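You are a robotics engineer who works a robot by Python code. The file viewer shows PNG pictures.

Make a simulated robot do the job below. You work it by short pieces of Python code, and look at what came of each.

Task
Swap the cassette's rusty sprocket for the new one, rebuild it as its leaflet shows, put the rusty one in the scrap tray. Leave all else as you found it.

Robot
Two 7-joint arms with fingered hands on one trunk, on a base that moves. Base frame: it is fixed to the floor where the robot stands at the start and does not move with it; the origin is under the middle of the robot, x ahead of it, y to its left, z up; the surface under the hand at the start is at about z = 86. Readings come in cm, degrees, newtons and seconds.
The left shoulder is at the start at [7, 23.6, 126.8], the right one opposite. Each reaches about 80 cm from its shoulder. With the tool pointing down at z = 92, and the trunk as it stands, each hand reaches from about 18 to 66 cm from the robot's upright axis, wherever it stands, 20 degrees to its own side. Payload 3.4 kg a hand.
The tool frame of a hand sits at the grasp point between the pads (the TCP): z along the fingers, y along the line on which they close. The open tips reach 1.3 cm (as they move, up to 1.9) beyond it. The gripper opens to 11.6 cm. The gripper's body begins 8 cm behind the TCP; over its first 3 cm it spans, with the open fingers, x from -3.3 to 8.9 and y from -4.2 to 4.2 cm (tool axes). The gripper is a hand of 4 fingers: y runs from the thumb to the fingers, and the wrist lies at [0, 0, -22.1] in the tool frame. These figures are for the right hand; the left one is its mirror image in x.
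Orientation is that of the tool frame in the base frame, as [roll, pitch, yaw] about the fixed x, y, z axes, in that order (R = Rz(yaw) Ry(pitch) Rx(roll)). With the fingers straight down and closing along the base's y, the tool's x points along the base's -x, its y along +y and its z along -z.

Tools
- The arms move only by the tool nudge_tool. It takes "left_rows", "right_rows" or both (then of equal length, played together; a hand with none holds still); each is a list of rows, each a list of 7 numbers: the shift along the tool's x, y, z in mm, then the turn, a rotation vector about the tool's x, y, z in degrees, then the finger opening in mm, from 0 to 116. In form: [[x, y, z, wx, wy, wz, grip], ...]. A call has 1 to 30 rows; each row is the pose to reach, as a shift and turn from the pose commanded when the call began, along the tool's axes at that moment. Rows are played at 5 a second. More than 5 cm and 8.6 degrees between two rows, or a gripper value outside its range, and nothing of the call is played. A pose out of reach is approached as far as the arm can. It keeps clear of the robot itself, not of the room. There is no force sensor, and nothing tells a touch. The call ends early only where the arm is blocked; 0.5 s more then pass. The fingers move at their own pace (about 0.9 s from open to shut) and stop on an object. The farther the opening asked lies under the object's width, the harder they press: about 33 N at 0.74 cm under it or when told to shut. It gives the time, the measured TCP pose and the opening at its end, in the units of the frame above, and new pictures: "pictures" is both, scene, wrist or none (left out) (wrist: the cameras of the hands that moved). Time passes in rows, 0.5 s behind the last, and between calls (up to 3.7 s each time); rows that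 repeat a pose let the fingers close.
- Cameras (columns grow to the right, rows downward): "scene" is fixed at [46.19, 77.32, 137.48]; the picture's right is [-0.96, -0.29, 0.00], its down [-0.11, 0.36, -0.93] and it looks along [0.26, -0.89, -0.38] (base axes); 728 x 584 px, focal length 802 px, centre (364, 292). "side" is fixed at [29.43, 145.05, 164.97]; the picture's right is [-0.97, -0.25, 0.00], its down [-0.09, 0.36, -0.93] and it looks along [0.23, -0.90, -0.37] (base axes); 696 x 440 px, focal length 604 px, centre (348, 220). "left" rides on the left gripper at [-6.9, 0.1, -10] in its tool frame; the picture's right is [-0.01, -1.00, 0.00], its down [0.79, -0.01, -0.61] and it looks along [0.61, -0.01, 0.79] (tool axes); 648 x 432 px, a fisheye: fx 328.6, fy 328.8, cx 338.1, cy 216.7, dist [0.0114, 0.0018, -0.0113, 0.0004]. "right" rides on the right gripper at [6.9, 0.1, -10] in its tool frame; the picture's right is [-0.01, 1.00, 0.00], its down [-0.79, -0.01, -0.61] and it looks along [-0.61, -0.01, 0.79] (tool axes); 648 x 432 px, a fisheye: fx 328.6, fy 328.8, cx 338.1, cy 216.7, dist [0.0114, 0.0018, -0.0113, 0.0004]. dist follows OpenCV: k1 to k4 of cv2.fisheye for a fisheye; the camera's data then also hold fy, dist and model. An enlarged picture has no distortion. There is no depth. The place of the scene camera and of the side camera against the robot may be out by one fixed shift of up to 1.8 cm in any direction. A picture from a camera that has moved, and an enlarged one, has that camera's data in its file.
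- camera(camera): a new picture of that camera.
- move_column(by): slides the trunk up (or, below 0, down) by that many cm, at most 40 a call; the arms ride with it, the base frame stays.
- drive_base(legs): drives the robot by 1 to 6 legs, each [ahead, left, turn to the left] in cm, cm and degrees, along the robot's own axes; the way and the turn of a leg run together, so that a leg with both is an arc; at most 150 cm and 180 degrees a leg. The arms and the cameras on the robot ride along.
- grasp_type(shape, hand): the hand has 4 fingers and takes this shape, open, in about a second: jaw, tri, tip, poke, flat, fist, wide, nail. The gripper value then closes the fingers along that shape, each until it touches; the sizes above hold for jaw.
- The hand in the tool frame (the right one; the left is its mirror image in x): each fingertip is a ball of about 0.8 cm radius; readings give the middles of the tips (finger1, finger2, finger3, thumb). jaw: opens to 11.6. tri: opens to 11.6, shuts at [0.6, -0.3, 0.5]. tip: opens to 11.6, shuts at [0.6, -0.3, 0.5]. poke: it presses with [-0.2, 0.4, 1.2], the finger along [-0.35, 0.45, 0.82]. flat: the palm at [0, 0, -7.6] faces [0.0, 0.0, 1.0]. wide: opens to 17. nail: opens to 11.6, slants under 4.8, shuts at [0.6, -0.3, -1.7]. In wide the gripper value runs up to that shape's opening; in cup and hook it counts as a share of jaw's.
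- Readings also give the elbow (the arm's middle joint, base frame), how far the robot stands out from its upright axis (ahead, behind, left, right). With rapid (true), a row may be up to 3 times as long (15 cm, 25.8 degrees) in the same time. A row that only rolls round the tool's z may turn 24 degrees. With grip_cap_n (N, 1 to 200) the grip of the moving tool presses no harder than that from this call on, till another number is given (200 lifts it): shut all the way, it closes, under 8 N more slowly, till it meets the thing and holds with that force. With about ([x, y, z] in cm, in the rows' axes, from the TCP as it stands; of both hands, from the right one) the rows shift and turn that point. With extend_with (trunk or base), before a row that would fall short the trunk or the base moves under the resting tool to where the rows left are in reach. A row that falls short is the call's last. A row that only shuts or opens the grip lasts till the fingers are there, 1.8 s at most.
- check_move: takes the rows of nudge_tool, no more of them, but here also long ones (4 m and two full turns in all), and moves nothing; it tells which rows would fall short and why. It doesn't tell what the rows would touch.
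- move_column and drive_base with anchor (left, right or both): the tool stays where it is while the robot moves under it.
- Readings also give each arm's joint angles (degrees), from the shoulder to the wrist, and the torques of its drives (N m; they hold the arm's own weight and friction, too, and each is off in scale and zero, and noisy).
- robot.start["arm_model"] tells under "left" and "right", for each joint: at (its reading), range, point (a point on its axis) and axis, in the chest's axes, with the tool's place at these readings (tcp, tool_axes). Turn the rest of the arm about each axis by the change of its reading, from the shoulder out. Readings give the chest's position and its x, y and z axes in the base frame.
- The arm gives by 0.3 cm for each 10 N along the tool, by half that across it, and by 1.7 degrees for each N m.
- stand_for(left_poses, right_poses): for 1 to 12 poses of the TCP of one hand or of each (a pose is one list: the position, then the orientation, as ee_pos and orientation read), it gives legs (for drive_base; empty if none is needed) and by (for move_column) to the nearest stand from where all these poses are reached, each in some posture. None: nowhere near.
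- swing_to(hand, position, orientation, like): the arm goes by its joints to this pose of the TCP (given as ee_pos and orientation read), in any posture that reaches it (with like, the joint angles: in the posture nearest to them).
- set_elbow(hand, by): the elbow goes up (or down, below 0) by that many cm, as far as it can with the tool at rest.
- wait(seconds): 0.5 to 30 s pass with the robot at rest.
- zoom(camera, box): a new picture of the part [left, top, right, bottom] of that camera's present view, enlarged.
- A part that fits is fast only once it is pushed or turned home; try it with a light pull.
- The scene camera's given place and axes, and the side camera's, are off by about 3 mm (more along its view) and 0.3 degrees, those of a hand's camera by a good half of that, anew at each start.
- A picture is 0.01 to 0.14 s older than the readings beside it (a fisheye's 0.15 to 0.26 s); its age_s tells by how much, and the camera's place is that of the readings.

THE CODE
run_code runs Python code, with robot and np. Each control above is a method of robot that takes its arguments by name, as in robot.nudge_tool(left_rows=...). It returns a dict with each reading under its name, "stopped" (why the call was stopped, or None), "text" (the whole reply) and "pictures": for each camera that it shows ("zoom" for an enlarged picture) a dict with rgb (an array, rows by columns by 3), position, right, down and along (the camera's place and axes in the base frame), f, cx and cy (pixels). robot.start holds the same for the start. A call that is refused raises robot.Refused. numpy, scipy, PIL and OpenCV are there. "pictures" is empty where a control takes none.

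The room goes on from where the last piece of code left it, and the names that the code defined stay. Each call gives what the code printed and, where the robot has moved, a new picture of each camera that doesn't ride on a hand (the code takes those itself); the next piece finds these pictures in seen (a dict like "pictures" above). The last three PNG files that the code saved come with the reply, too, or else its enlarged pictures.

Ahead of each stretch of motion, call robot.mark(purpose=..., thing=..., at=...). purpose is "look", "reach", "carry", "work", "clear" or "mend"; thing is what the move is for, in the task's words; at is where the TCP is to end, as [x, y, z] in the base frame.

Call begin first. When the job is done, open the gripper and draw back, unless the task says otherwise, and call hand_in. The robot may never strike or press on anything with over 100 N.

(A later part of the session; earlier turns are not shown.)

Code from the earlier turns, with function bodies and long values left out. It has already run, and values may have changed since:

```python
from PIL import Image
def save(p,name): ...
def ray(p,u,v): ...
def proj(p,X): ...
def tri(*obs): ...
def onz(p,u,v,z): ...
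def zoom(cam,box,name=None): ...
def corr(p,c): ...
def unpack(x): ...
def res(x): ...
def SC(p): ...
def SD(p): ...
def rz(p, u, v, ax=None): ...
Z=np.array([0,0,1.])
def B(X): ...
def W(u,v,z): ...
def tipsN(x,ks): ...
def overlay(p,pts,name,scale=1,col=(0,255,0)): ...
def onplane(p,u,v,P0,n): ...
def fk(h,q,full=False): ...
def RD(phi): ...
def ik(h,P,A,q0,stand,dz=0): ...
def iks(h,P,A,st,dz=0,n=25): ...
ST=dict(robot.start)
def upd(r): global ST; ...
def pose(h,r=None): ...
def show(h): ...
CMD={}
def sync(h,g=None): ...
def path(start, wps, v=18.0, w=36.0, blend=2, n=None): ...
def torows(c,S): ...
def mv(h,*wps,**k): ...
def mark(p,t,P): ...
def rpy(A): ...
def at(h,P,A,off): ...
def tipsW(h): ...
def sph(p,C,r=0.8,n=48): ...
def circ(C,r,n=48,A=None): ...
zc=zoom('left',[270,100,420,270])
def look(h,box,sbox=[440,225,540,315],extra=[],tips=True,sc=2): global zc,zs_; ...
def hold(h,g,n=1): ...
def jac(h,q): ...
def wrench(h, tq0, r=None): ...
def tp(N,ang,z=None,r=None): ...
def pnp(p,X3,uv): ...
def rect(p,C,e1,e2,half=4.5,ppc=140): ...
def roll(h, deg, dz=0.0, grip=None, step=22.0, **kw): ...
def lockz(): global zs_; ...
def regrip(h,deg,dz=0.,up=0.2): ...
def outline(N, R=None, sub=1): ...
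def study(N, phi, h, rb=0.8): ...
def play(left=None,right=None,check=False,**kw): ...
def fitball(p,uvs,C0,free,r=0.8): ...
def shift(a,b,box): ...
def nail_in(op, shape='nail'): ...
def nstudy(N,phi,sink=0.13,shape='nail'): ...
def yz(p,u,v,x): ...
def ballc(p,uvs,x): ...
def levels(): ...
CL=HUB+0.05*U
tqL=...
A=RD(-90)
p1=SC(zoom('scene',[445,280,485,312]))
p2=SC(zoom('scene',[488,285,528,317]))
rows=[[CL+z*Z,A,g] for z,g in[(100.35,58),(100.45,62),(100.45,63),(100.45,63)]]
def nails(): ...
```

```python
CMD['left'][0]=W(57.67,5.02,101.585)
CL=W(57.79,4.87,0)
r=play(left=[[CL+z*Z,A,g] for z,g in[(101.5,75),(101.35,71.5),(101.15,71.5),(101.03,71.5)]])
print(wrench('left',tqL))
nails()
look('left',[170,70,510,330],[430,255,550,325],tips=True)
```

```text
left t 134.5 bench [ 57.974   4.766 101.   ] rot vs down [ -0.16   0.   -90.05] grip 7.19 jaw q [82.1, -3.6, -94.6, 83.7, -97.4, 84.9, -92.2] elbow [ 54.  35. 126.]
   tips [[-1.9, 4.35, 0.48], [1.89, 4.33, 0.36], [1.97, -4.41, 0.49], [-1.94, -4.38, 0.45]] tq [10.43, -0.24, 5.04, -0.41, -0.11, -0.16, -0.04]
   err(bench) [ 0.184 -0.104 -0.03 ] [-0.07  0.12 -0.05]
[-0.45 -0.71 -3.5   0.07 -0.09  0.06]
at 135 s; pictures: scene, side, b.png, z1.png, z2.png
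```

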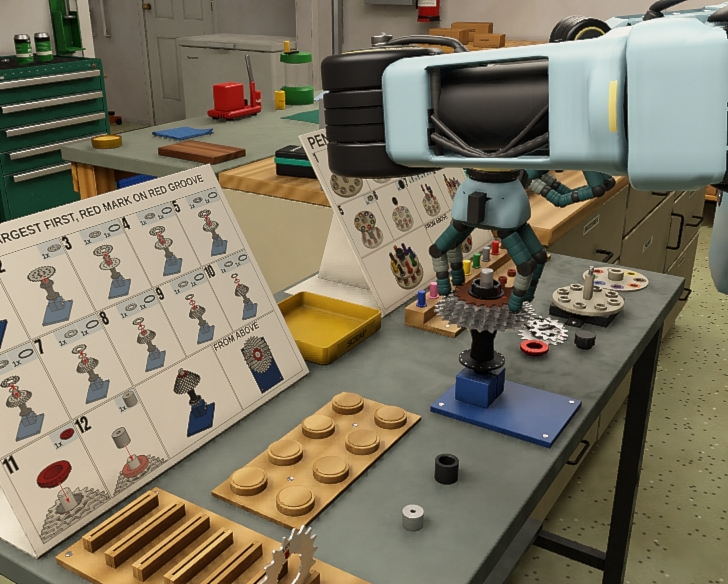

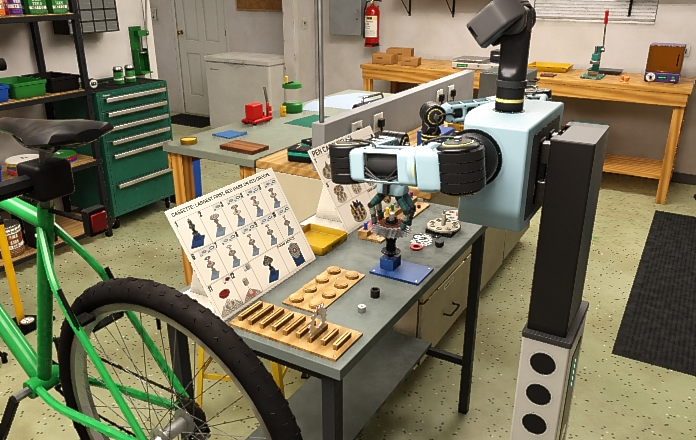

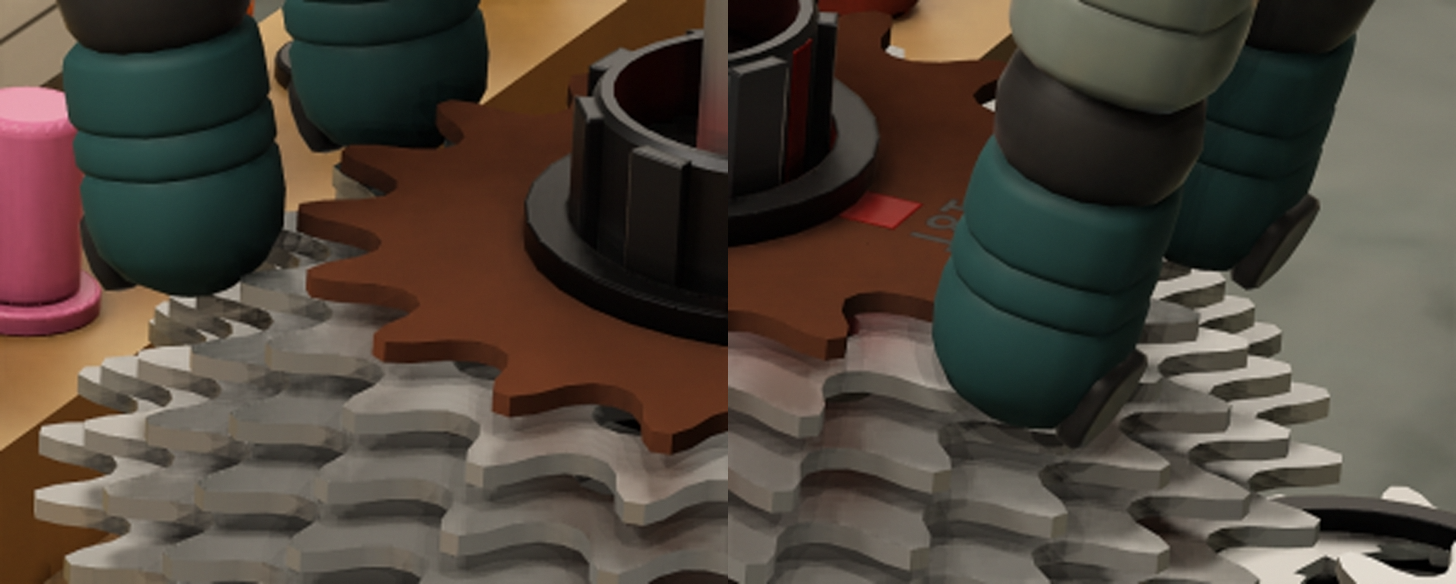

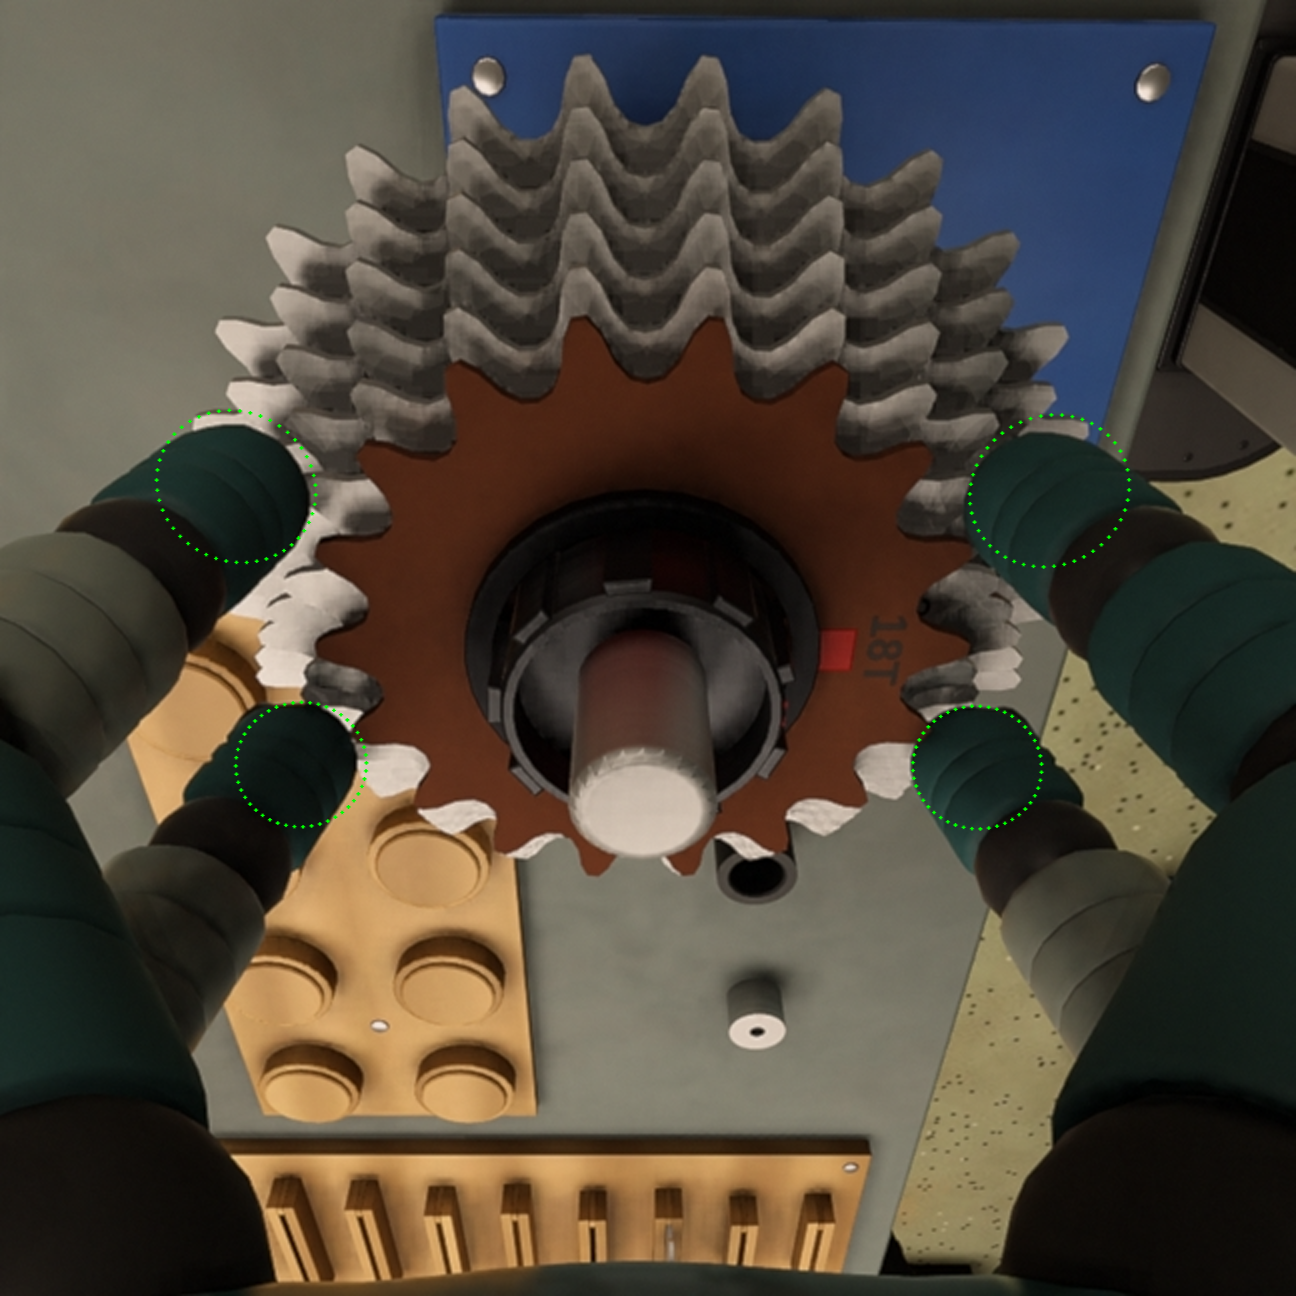

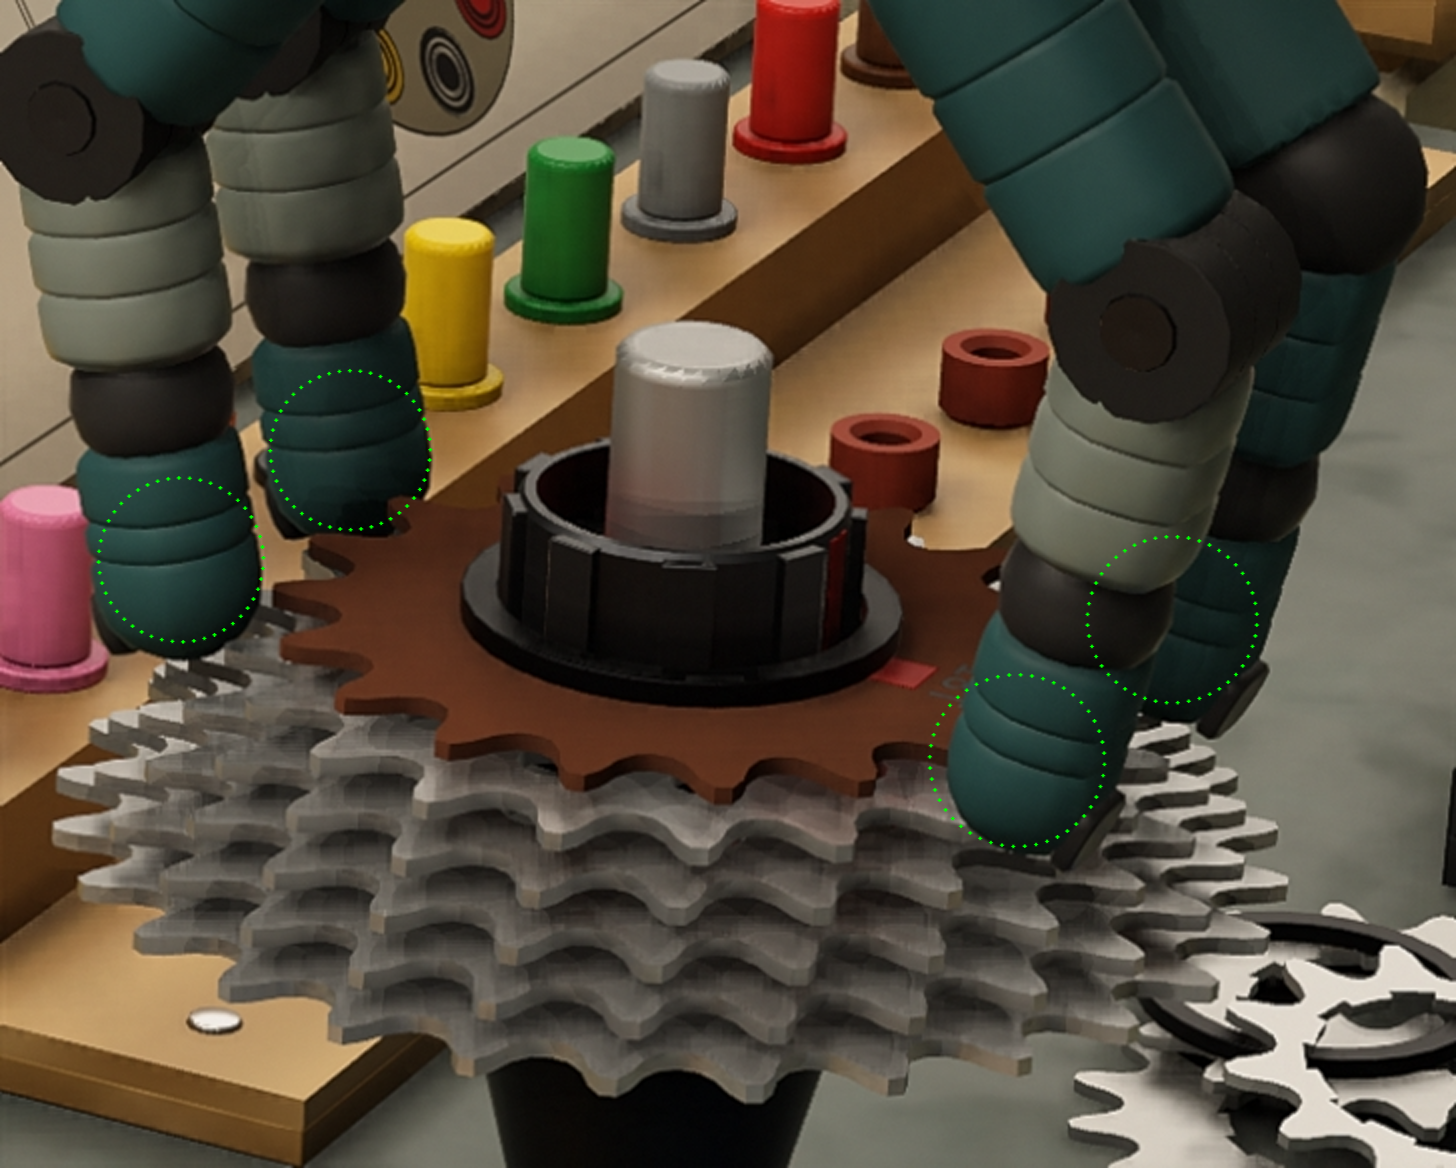

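```python
cJ0=zc;sJ0=zs_
CL=W(57.75,4.89,0)
mark('carry','rusty sprocket',CL+102.0*Z)
r=play(left=[[CL+z*Z,A,g] for z,g in[(101.06,68),(101.12,0),(101.16,0),(101.25,0),(101.5,0),(101.8,0),(102.0,0)]],grip_cap_n=4)
print(wrench('left',tqL))
nails()
look('left',[170,70,510,330],[430,255,550,325],tips=False)
```

```text
left t 136.4 bench [ 57.78    4.681 101.99 ] rot vs down [ -0.08  -0.08 -90.05] grip 4.86 jaw q [82.9, -3.4, -93.9, 84.4, -96.8, 85.7, -91.9] elbow [ 54.  35. 126.]
   tips [[-1.87, 3.19, 0.35], [1.88, 3.16, 0.4], [1.94, -3.16, 0.43], [-1.95, -3.2, 0.37]] tq [11.71, -1.17, 6.81, -0.72, 0.08, -0.4, -0.03]
   err(bench) [ 0.03  -0.209 -0.01 ] [-0.1   0.03 -0.05]
[-0.31 -2.27  0.98  0.15  0.08  0.08]
at 138 s; pictures: scene, side, b.png, z1.png, z2.png
```

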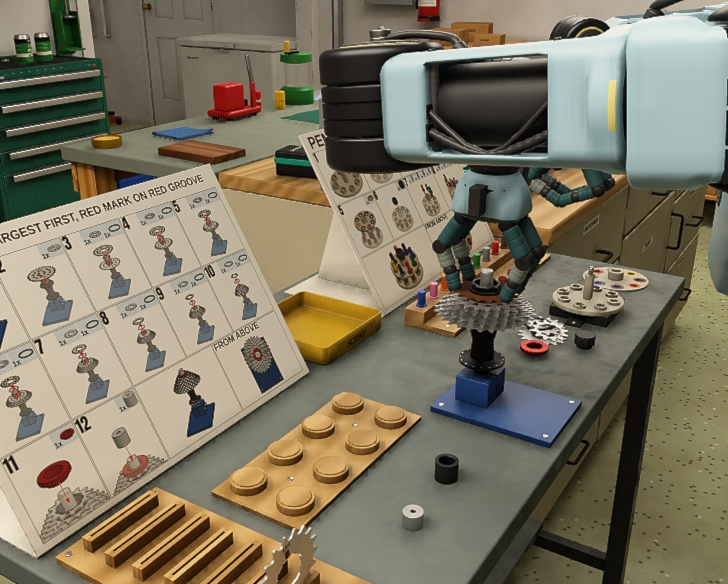

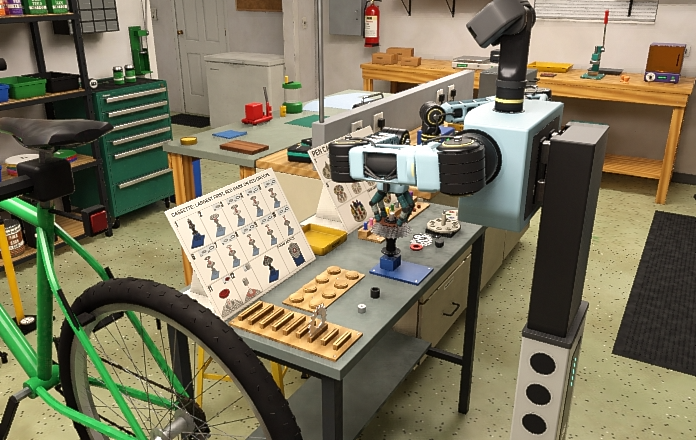

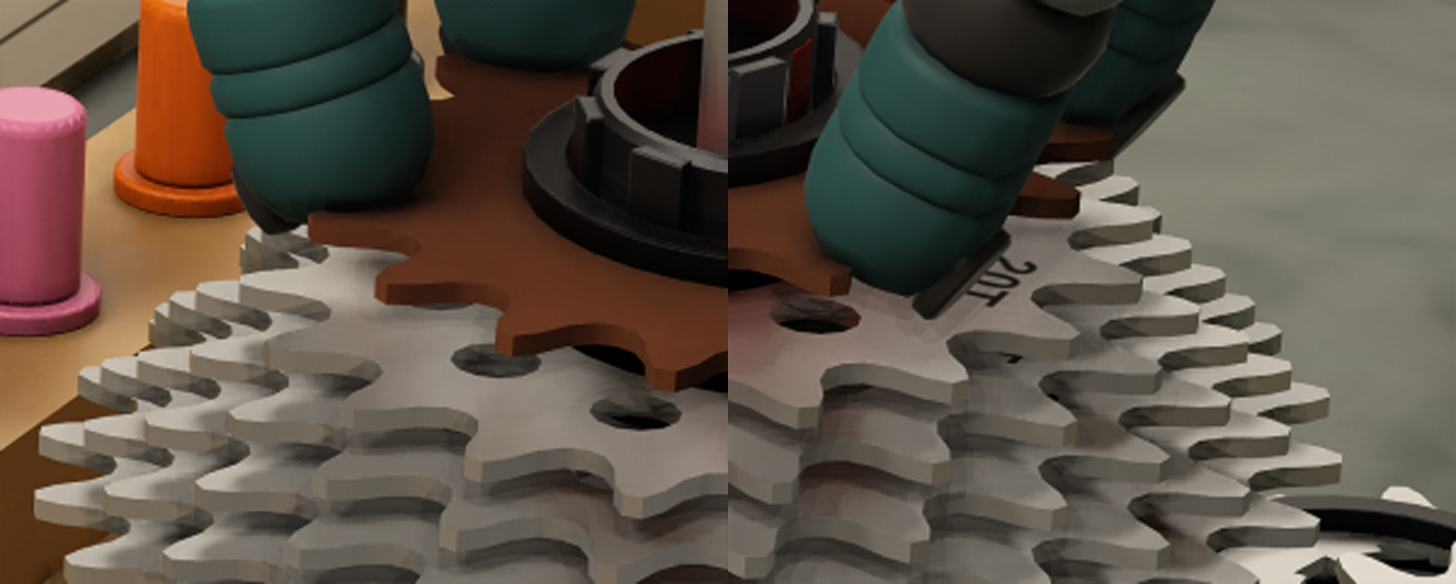

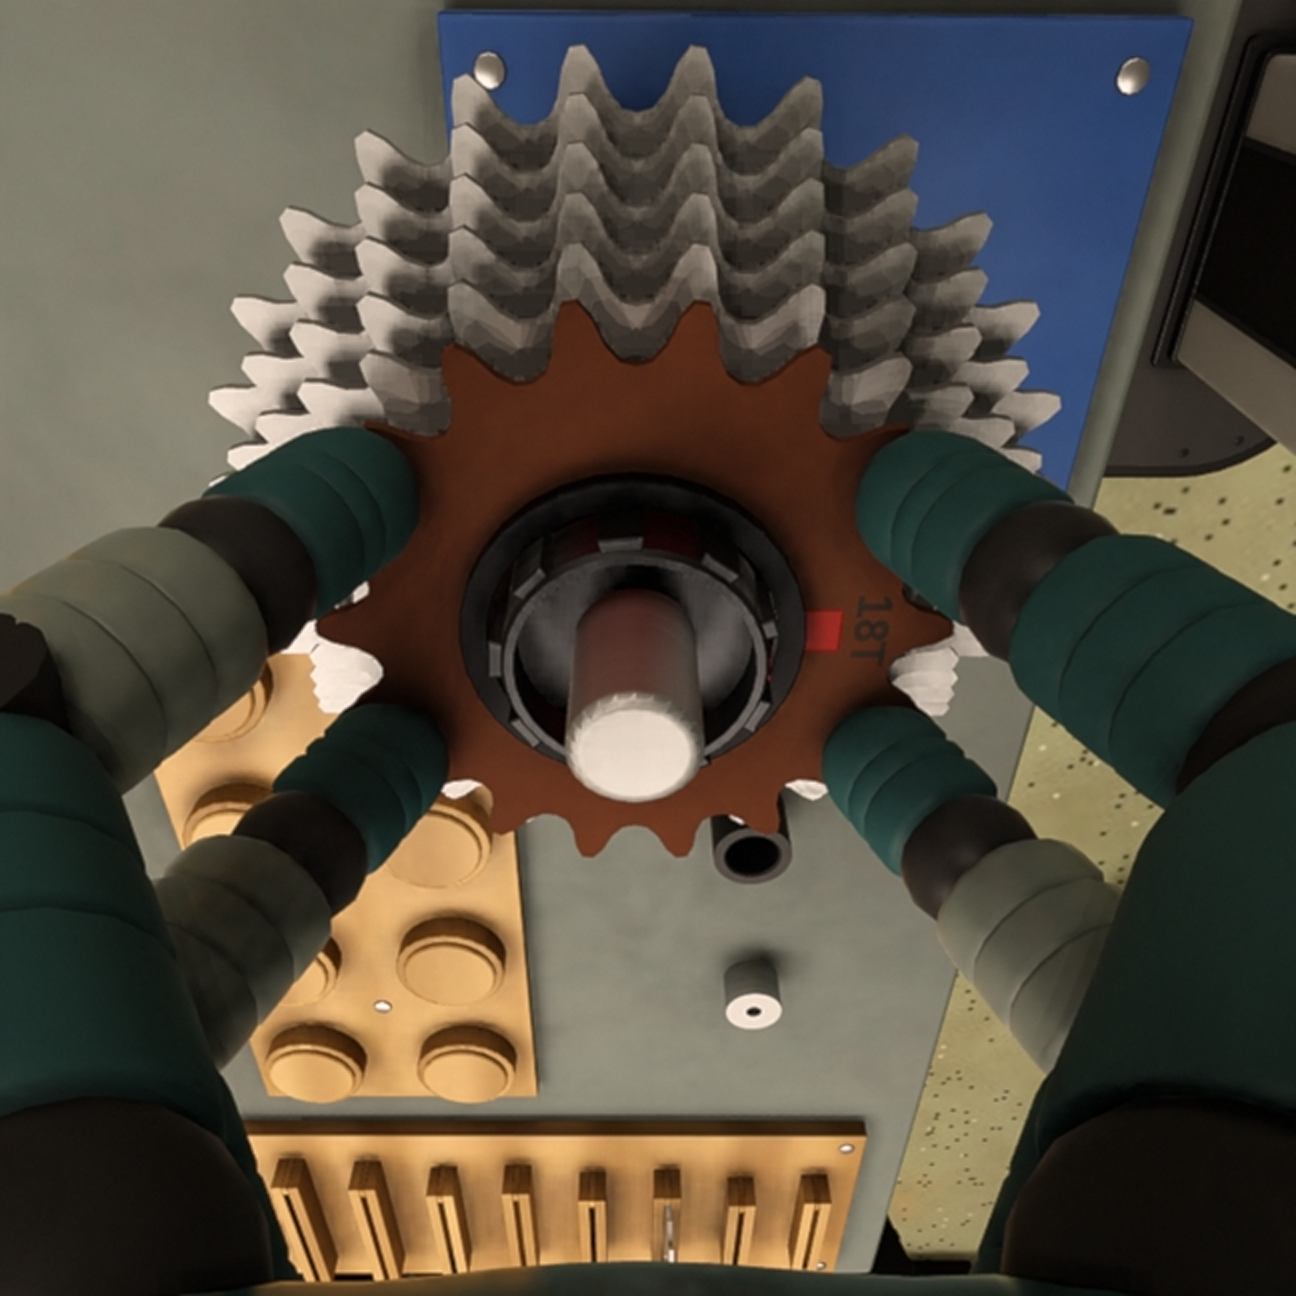

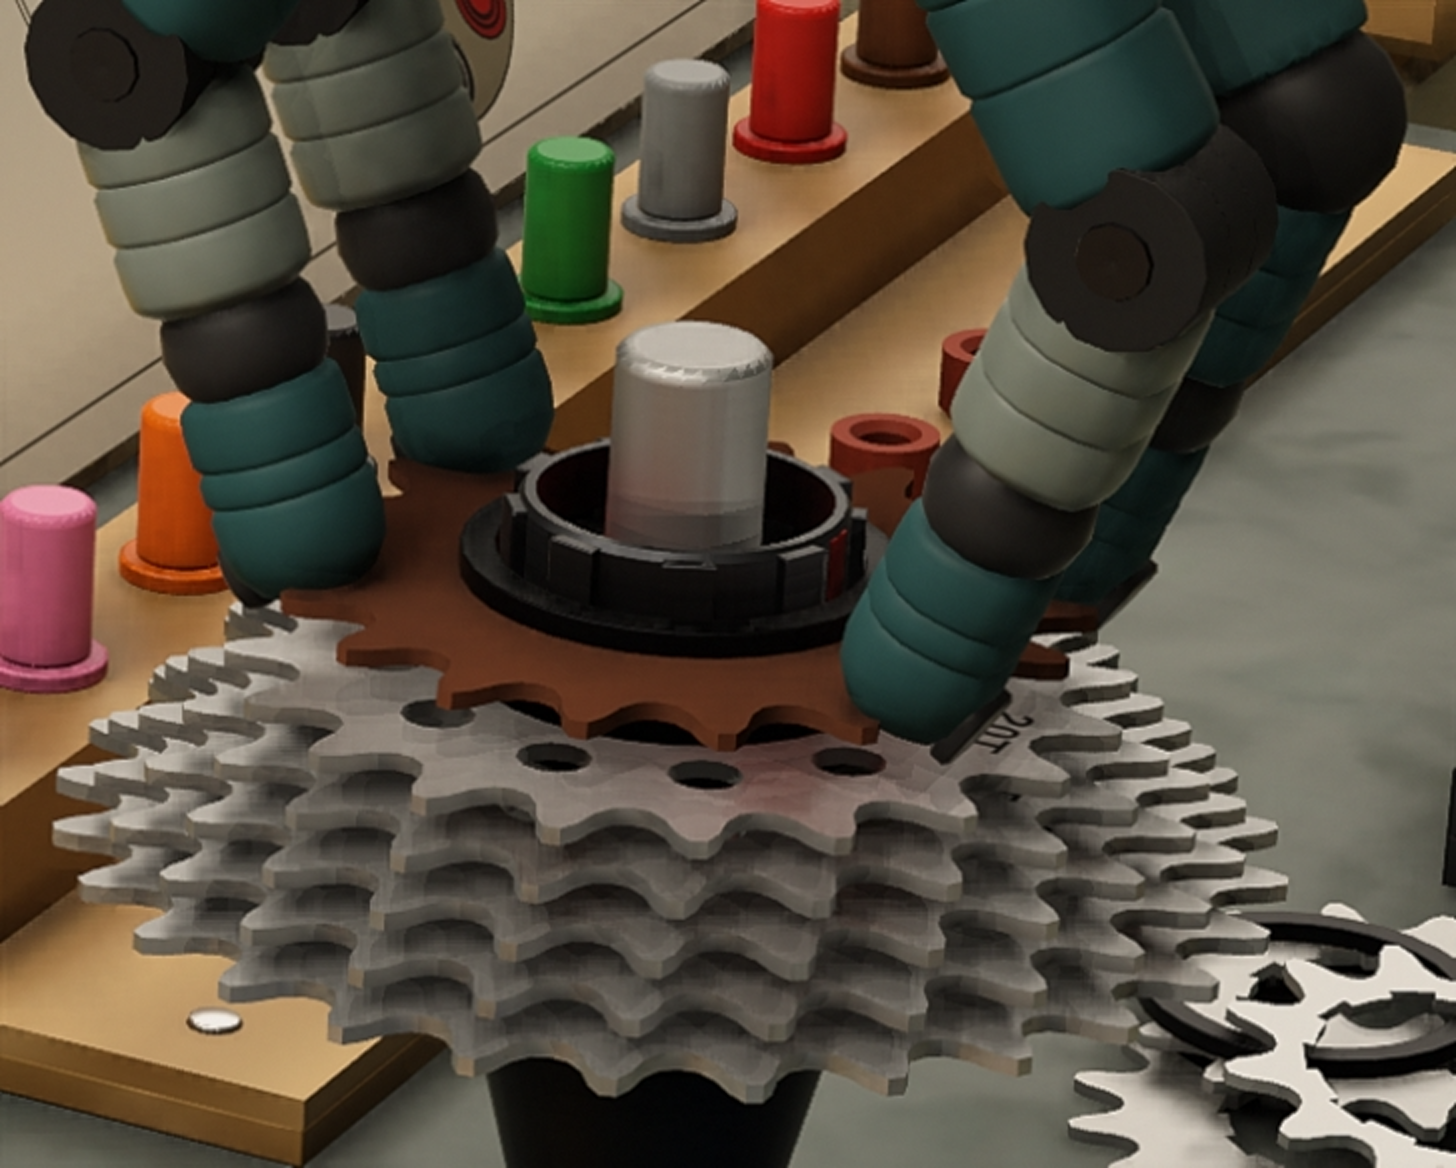

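```python
cJ1=zc;sJ1=zs_
c2=zoom('left',[170,70,510,330])
for nm,bx in [('mark',(790,590,900,670)),('teeth',(540,290,740,380)),('fingerL',(300,420,420,560)),('fingerR',(850,430,980,560))]:
    print(nm,shift(cJ1,c2,bx))
p1=SC(zoom('scene',[444,278,474,302]));p2=SC(zoom('scene',[496,288,526,312]))
Image.fromarray(np.hstack([p1['rgb'],p2['rgb']])).save('b.png')
p3=SC(zoom('scene',[506,278,536,302],'c.png'))
p4=zoom('side',[370,205,420,245],'a.png')
```

```text
mark (0.0, 0.0, 1.0)
teeth (0.0, 0.0, 1.0)
fingerL (0.0, 0.0, 1.0)
fingerR (0.0, 0.0, 0.99)
at 141 s; pictures: b.png, c.png, a.png
```

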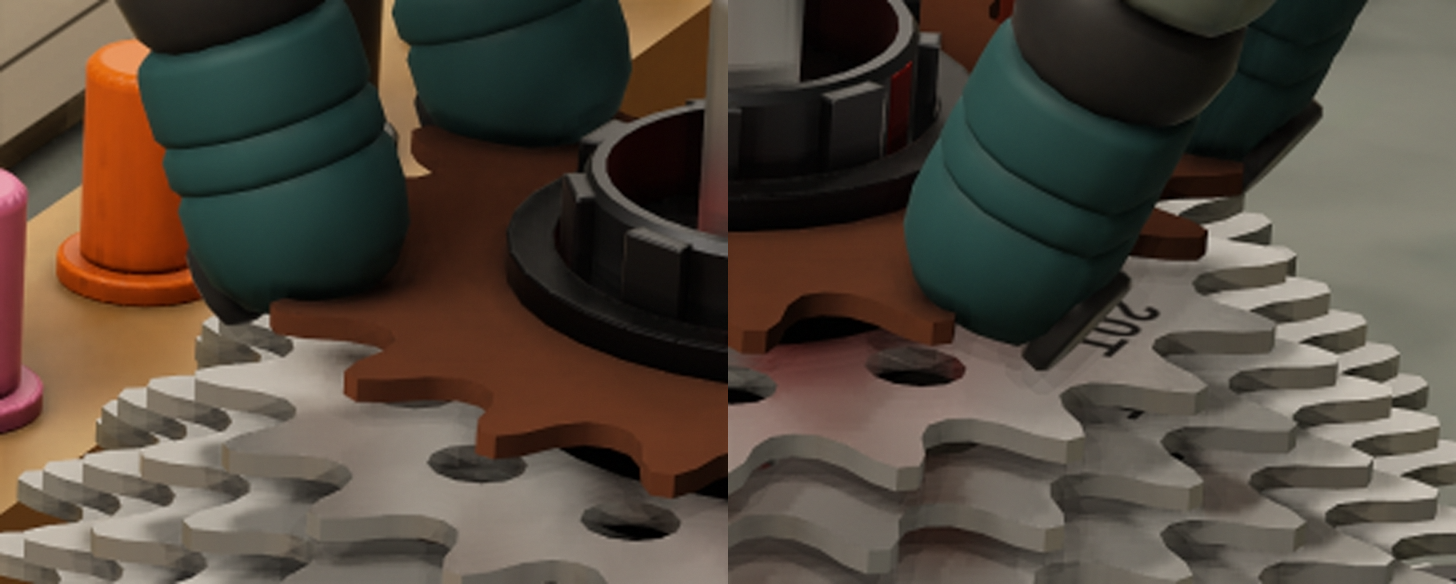

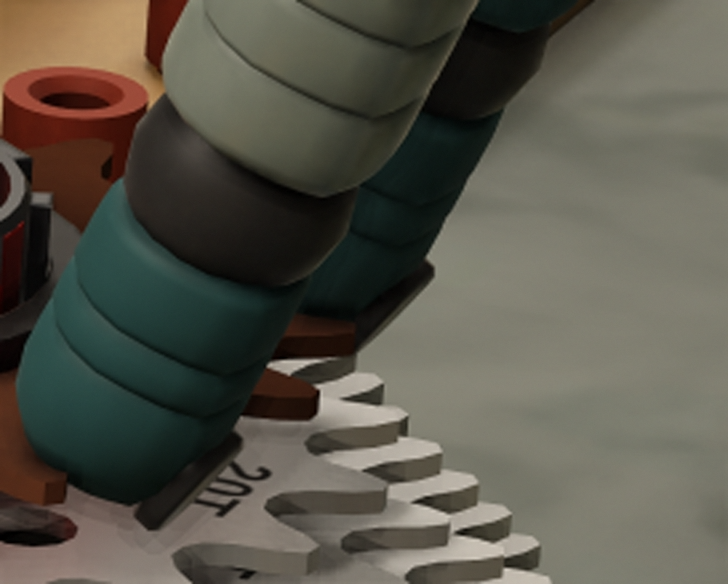

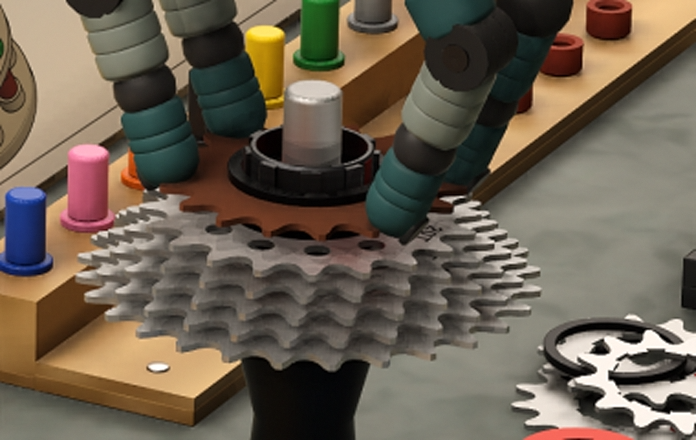

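```python
mark('carry','rusty sprocket',CL+103.15*Z)
r=play(left=[[CL+z*Z,A,0] for z in(102.2,102.55,102.9,103.15)])
look('left',[170,70,510,330],[430,245,550,315],tips=False)
cJ2=zc;sJ2=zs_;ST_J2=ST;CMD_J2=[x.copy() if hasattr(x,'copy') else x for x in CMD['left']]
for nm,bx in [('mark',(805,590,900,670)),('teeth',(540,290,740,380)),('fingerL',(300,420,420,560)),('fingerR',(850,430,980,560))]:
    print(nm,shift(cJ1,cJ2,bx))
```

```text
left t 142.2 bench [ 57.702   4.774 103.05 ] rot vs down [ -0.08  -0.08 -90.05] grip 4.86 jaw q [84.0, -3.0, -92.8, 85.1, -95.9, 86.8, -91.6] elbow [ 54.  35. 127.]
   tips [[-1.87, 3.19, 0.35], [1.88, 3.16, 0.4], [1.94, -3.16, 0.43], [-1.95, -3.2, 0.37]] tq [11.15, 0.15, 6.26, -1.07, -0.05, -0.07, -0.08]
   err(bench) [-0.048 -0.116 -0.1  ] [-0.1   0.03 -0.05]
mark (-0.5, -1.25, 0.87)
teeth (0.0, -1.25, 0.57)
fingerL (-10.75, 3.5, 0.86)
fingerR (0.0, 0.0, 0.96)
at 143 s; pictures: scene, side, z1.png, z2.png
```

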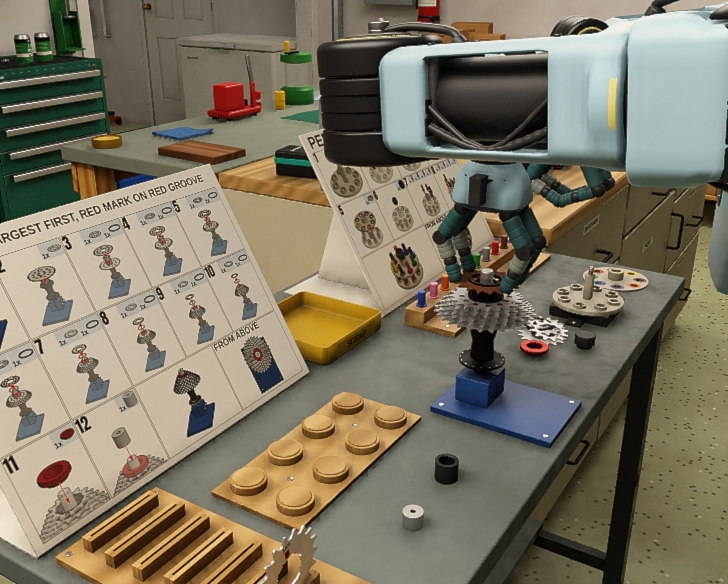

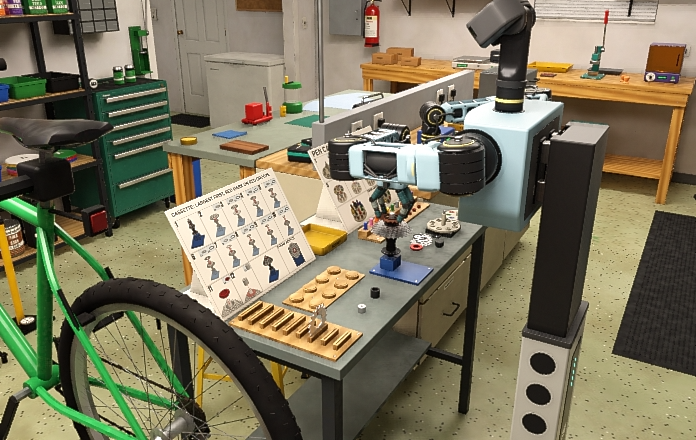

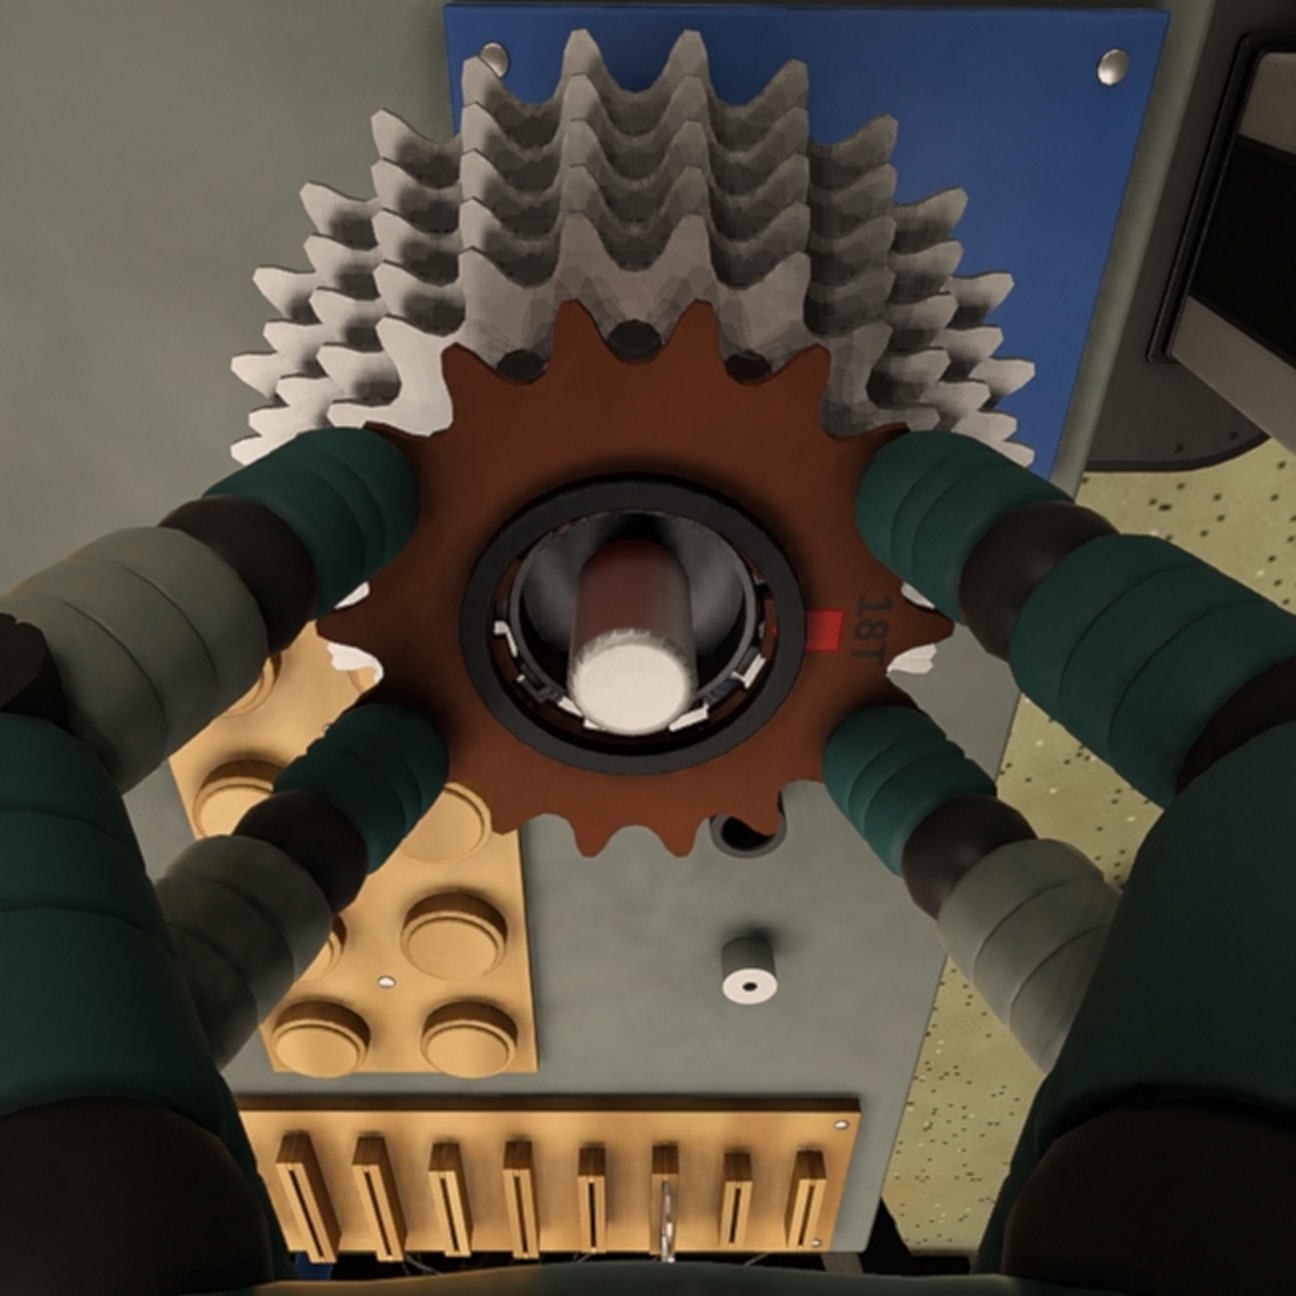

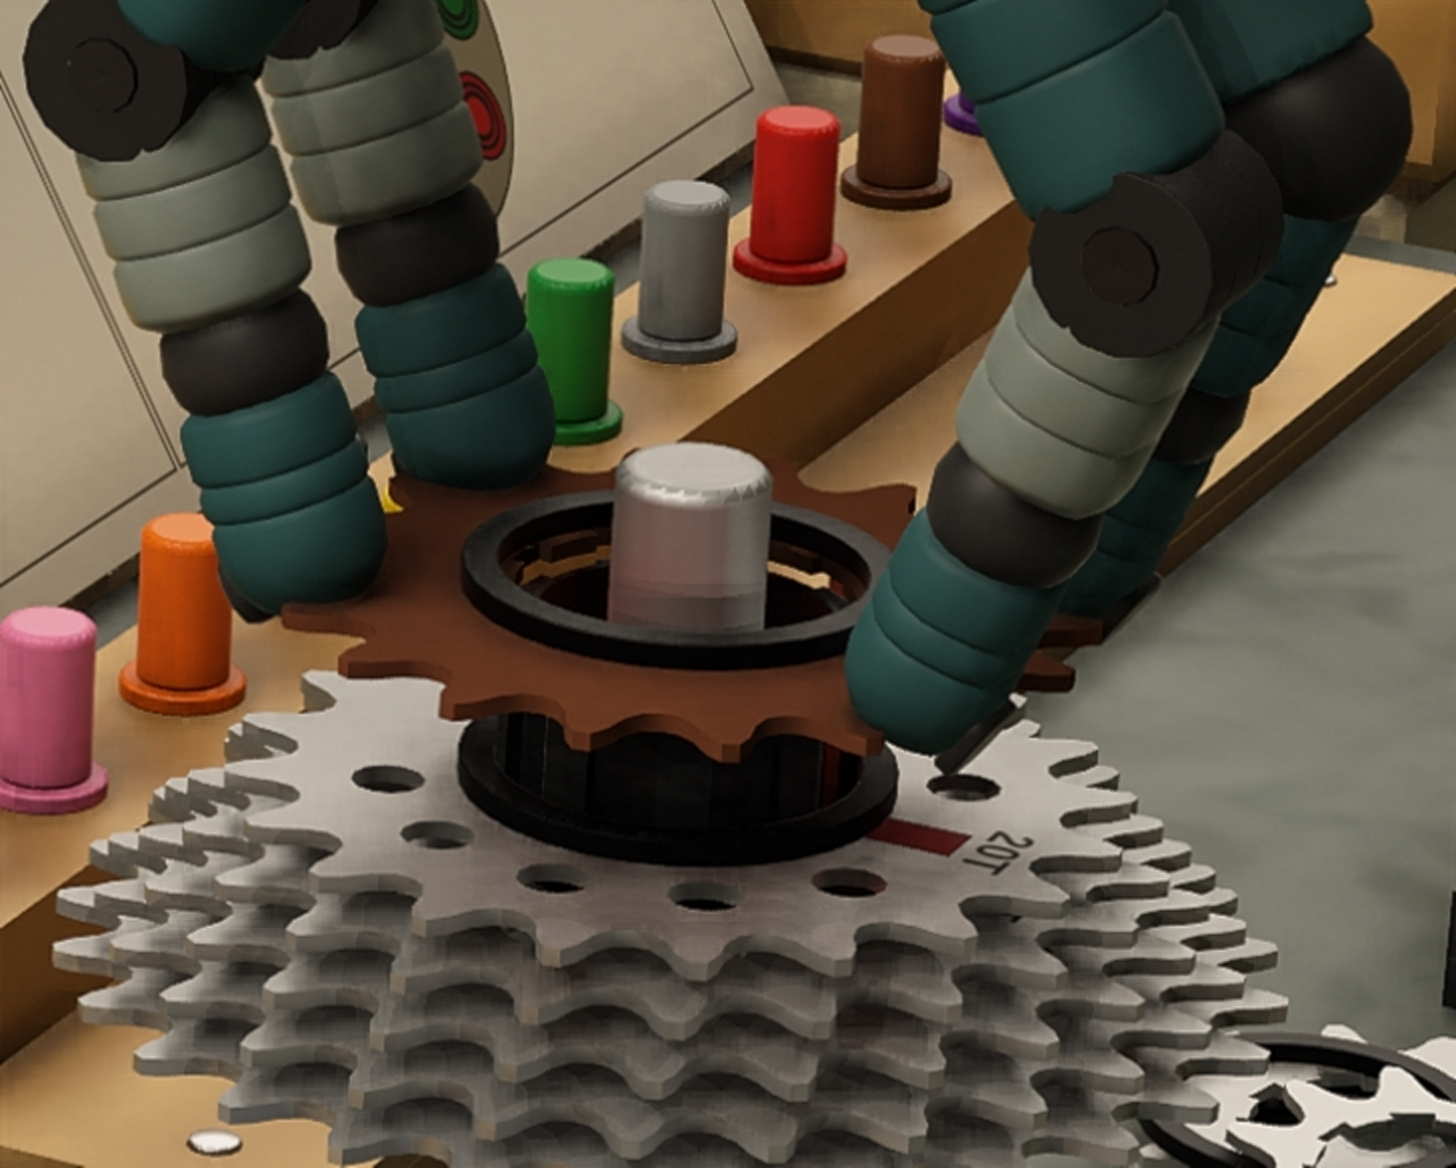

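```python
pL=zoom('left',[170,220,330,380]);pS=SC(zoom('scene',[270,380,420,500]))
def pegpts(u,v,zp=87.25):
    return np.vstack([circ(W(u,v,zp),1.9,36),circ(W(u,v,zp+.25),1.6,36)])
pts=np.vstack([pegpts(u,v) for u in(64.2,70.2) for v in(16,22.1,28.2,34.4)])
overlay(pL,pts,'a.png',2);overlay(pS,pts,'b.png',2)
```

```text
at 145 s; pictures: a.png, b.png
```

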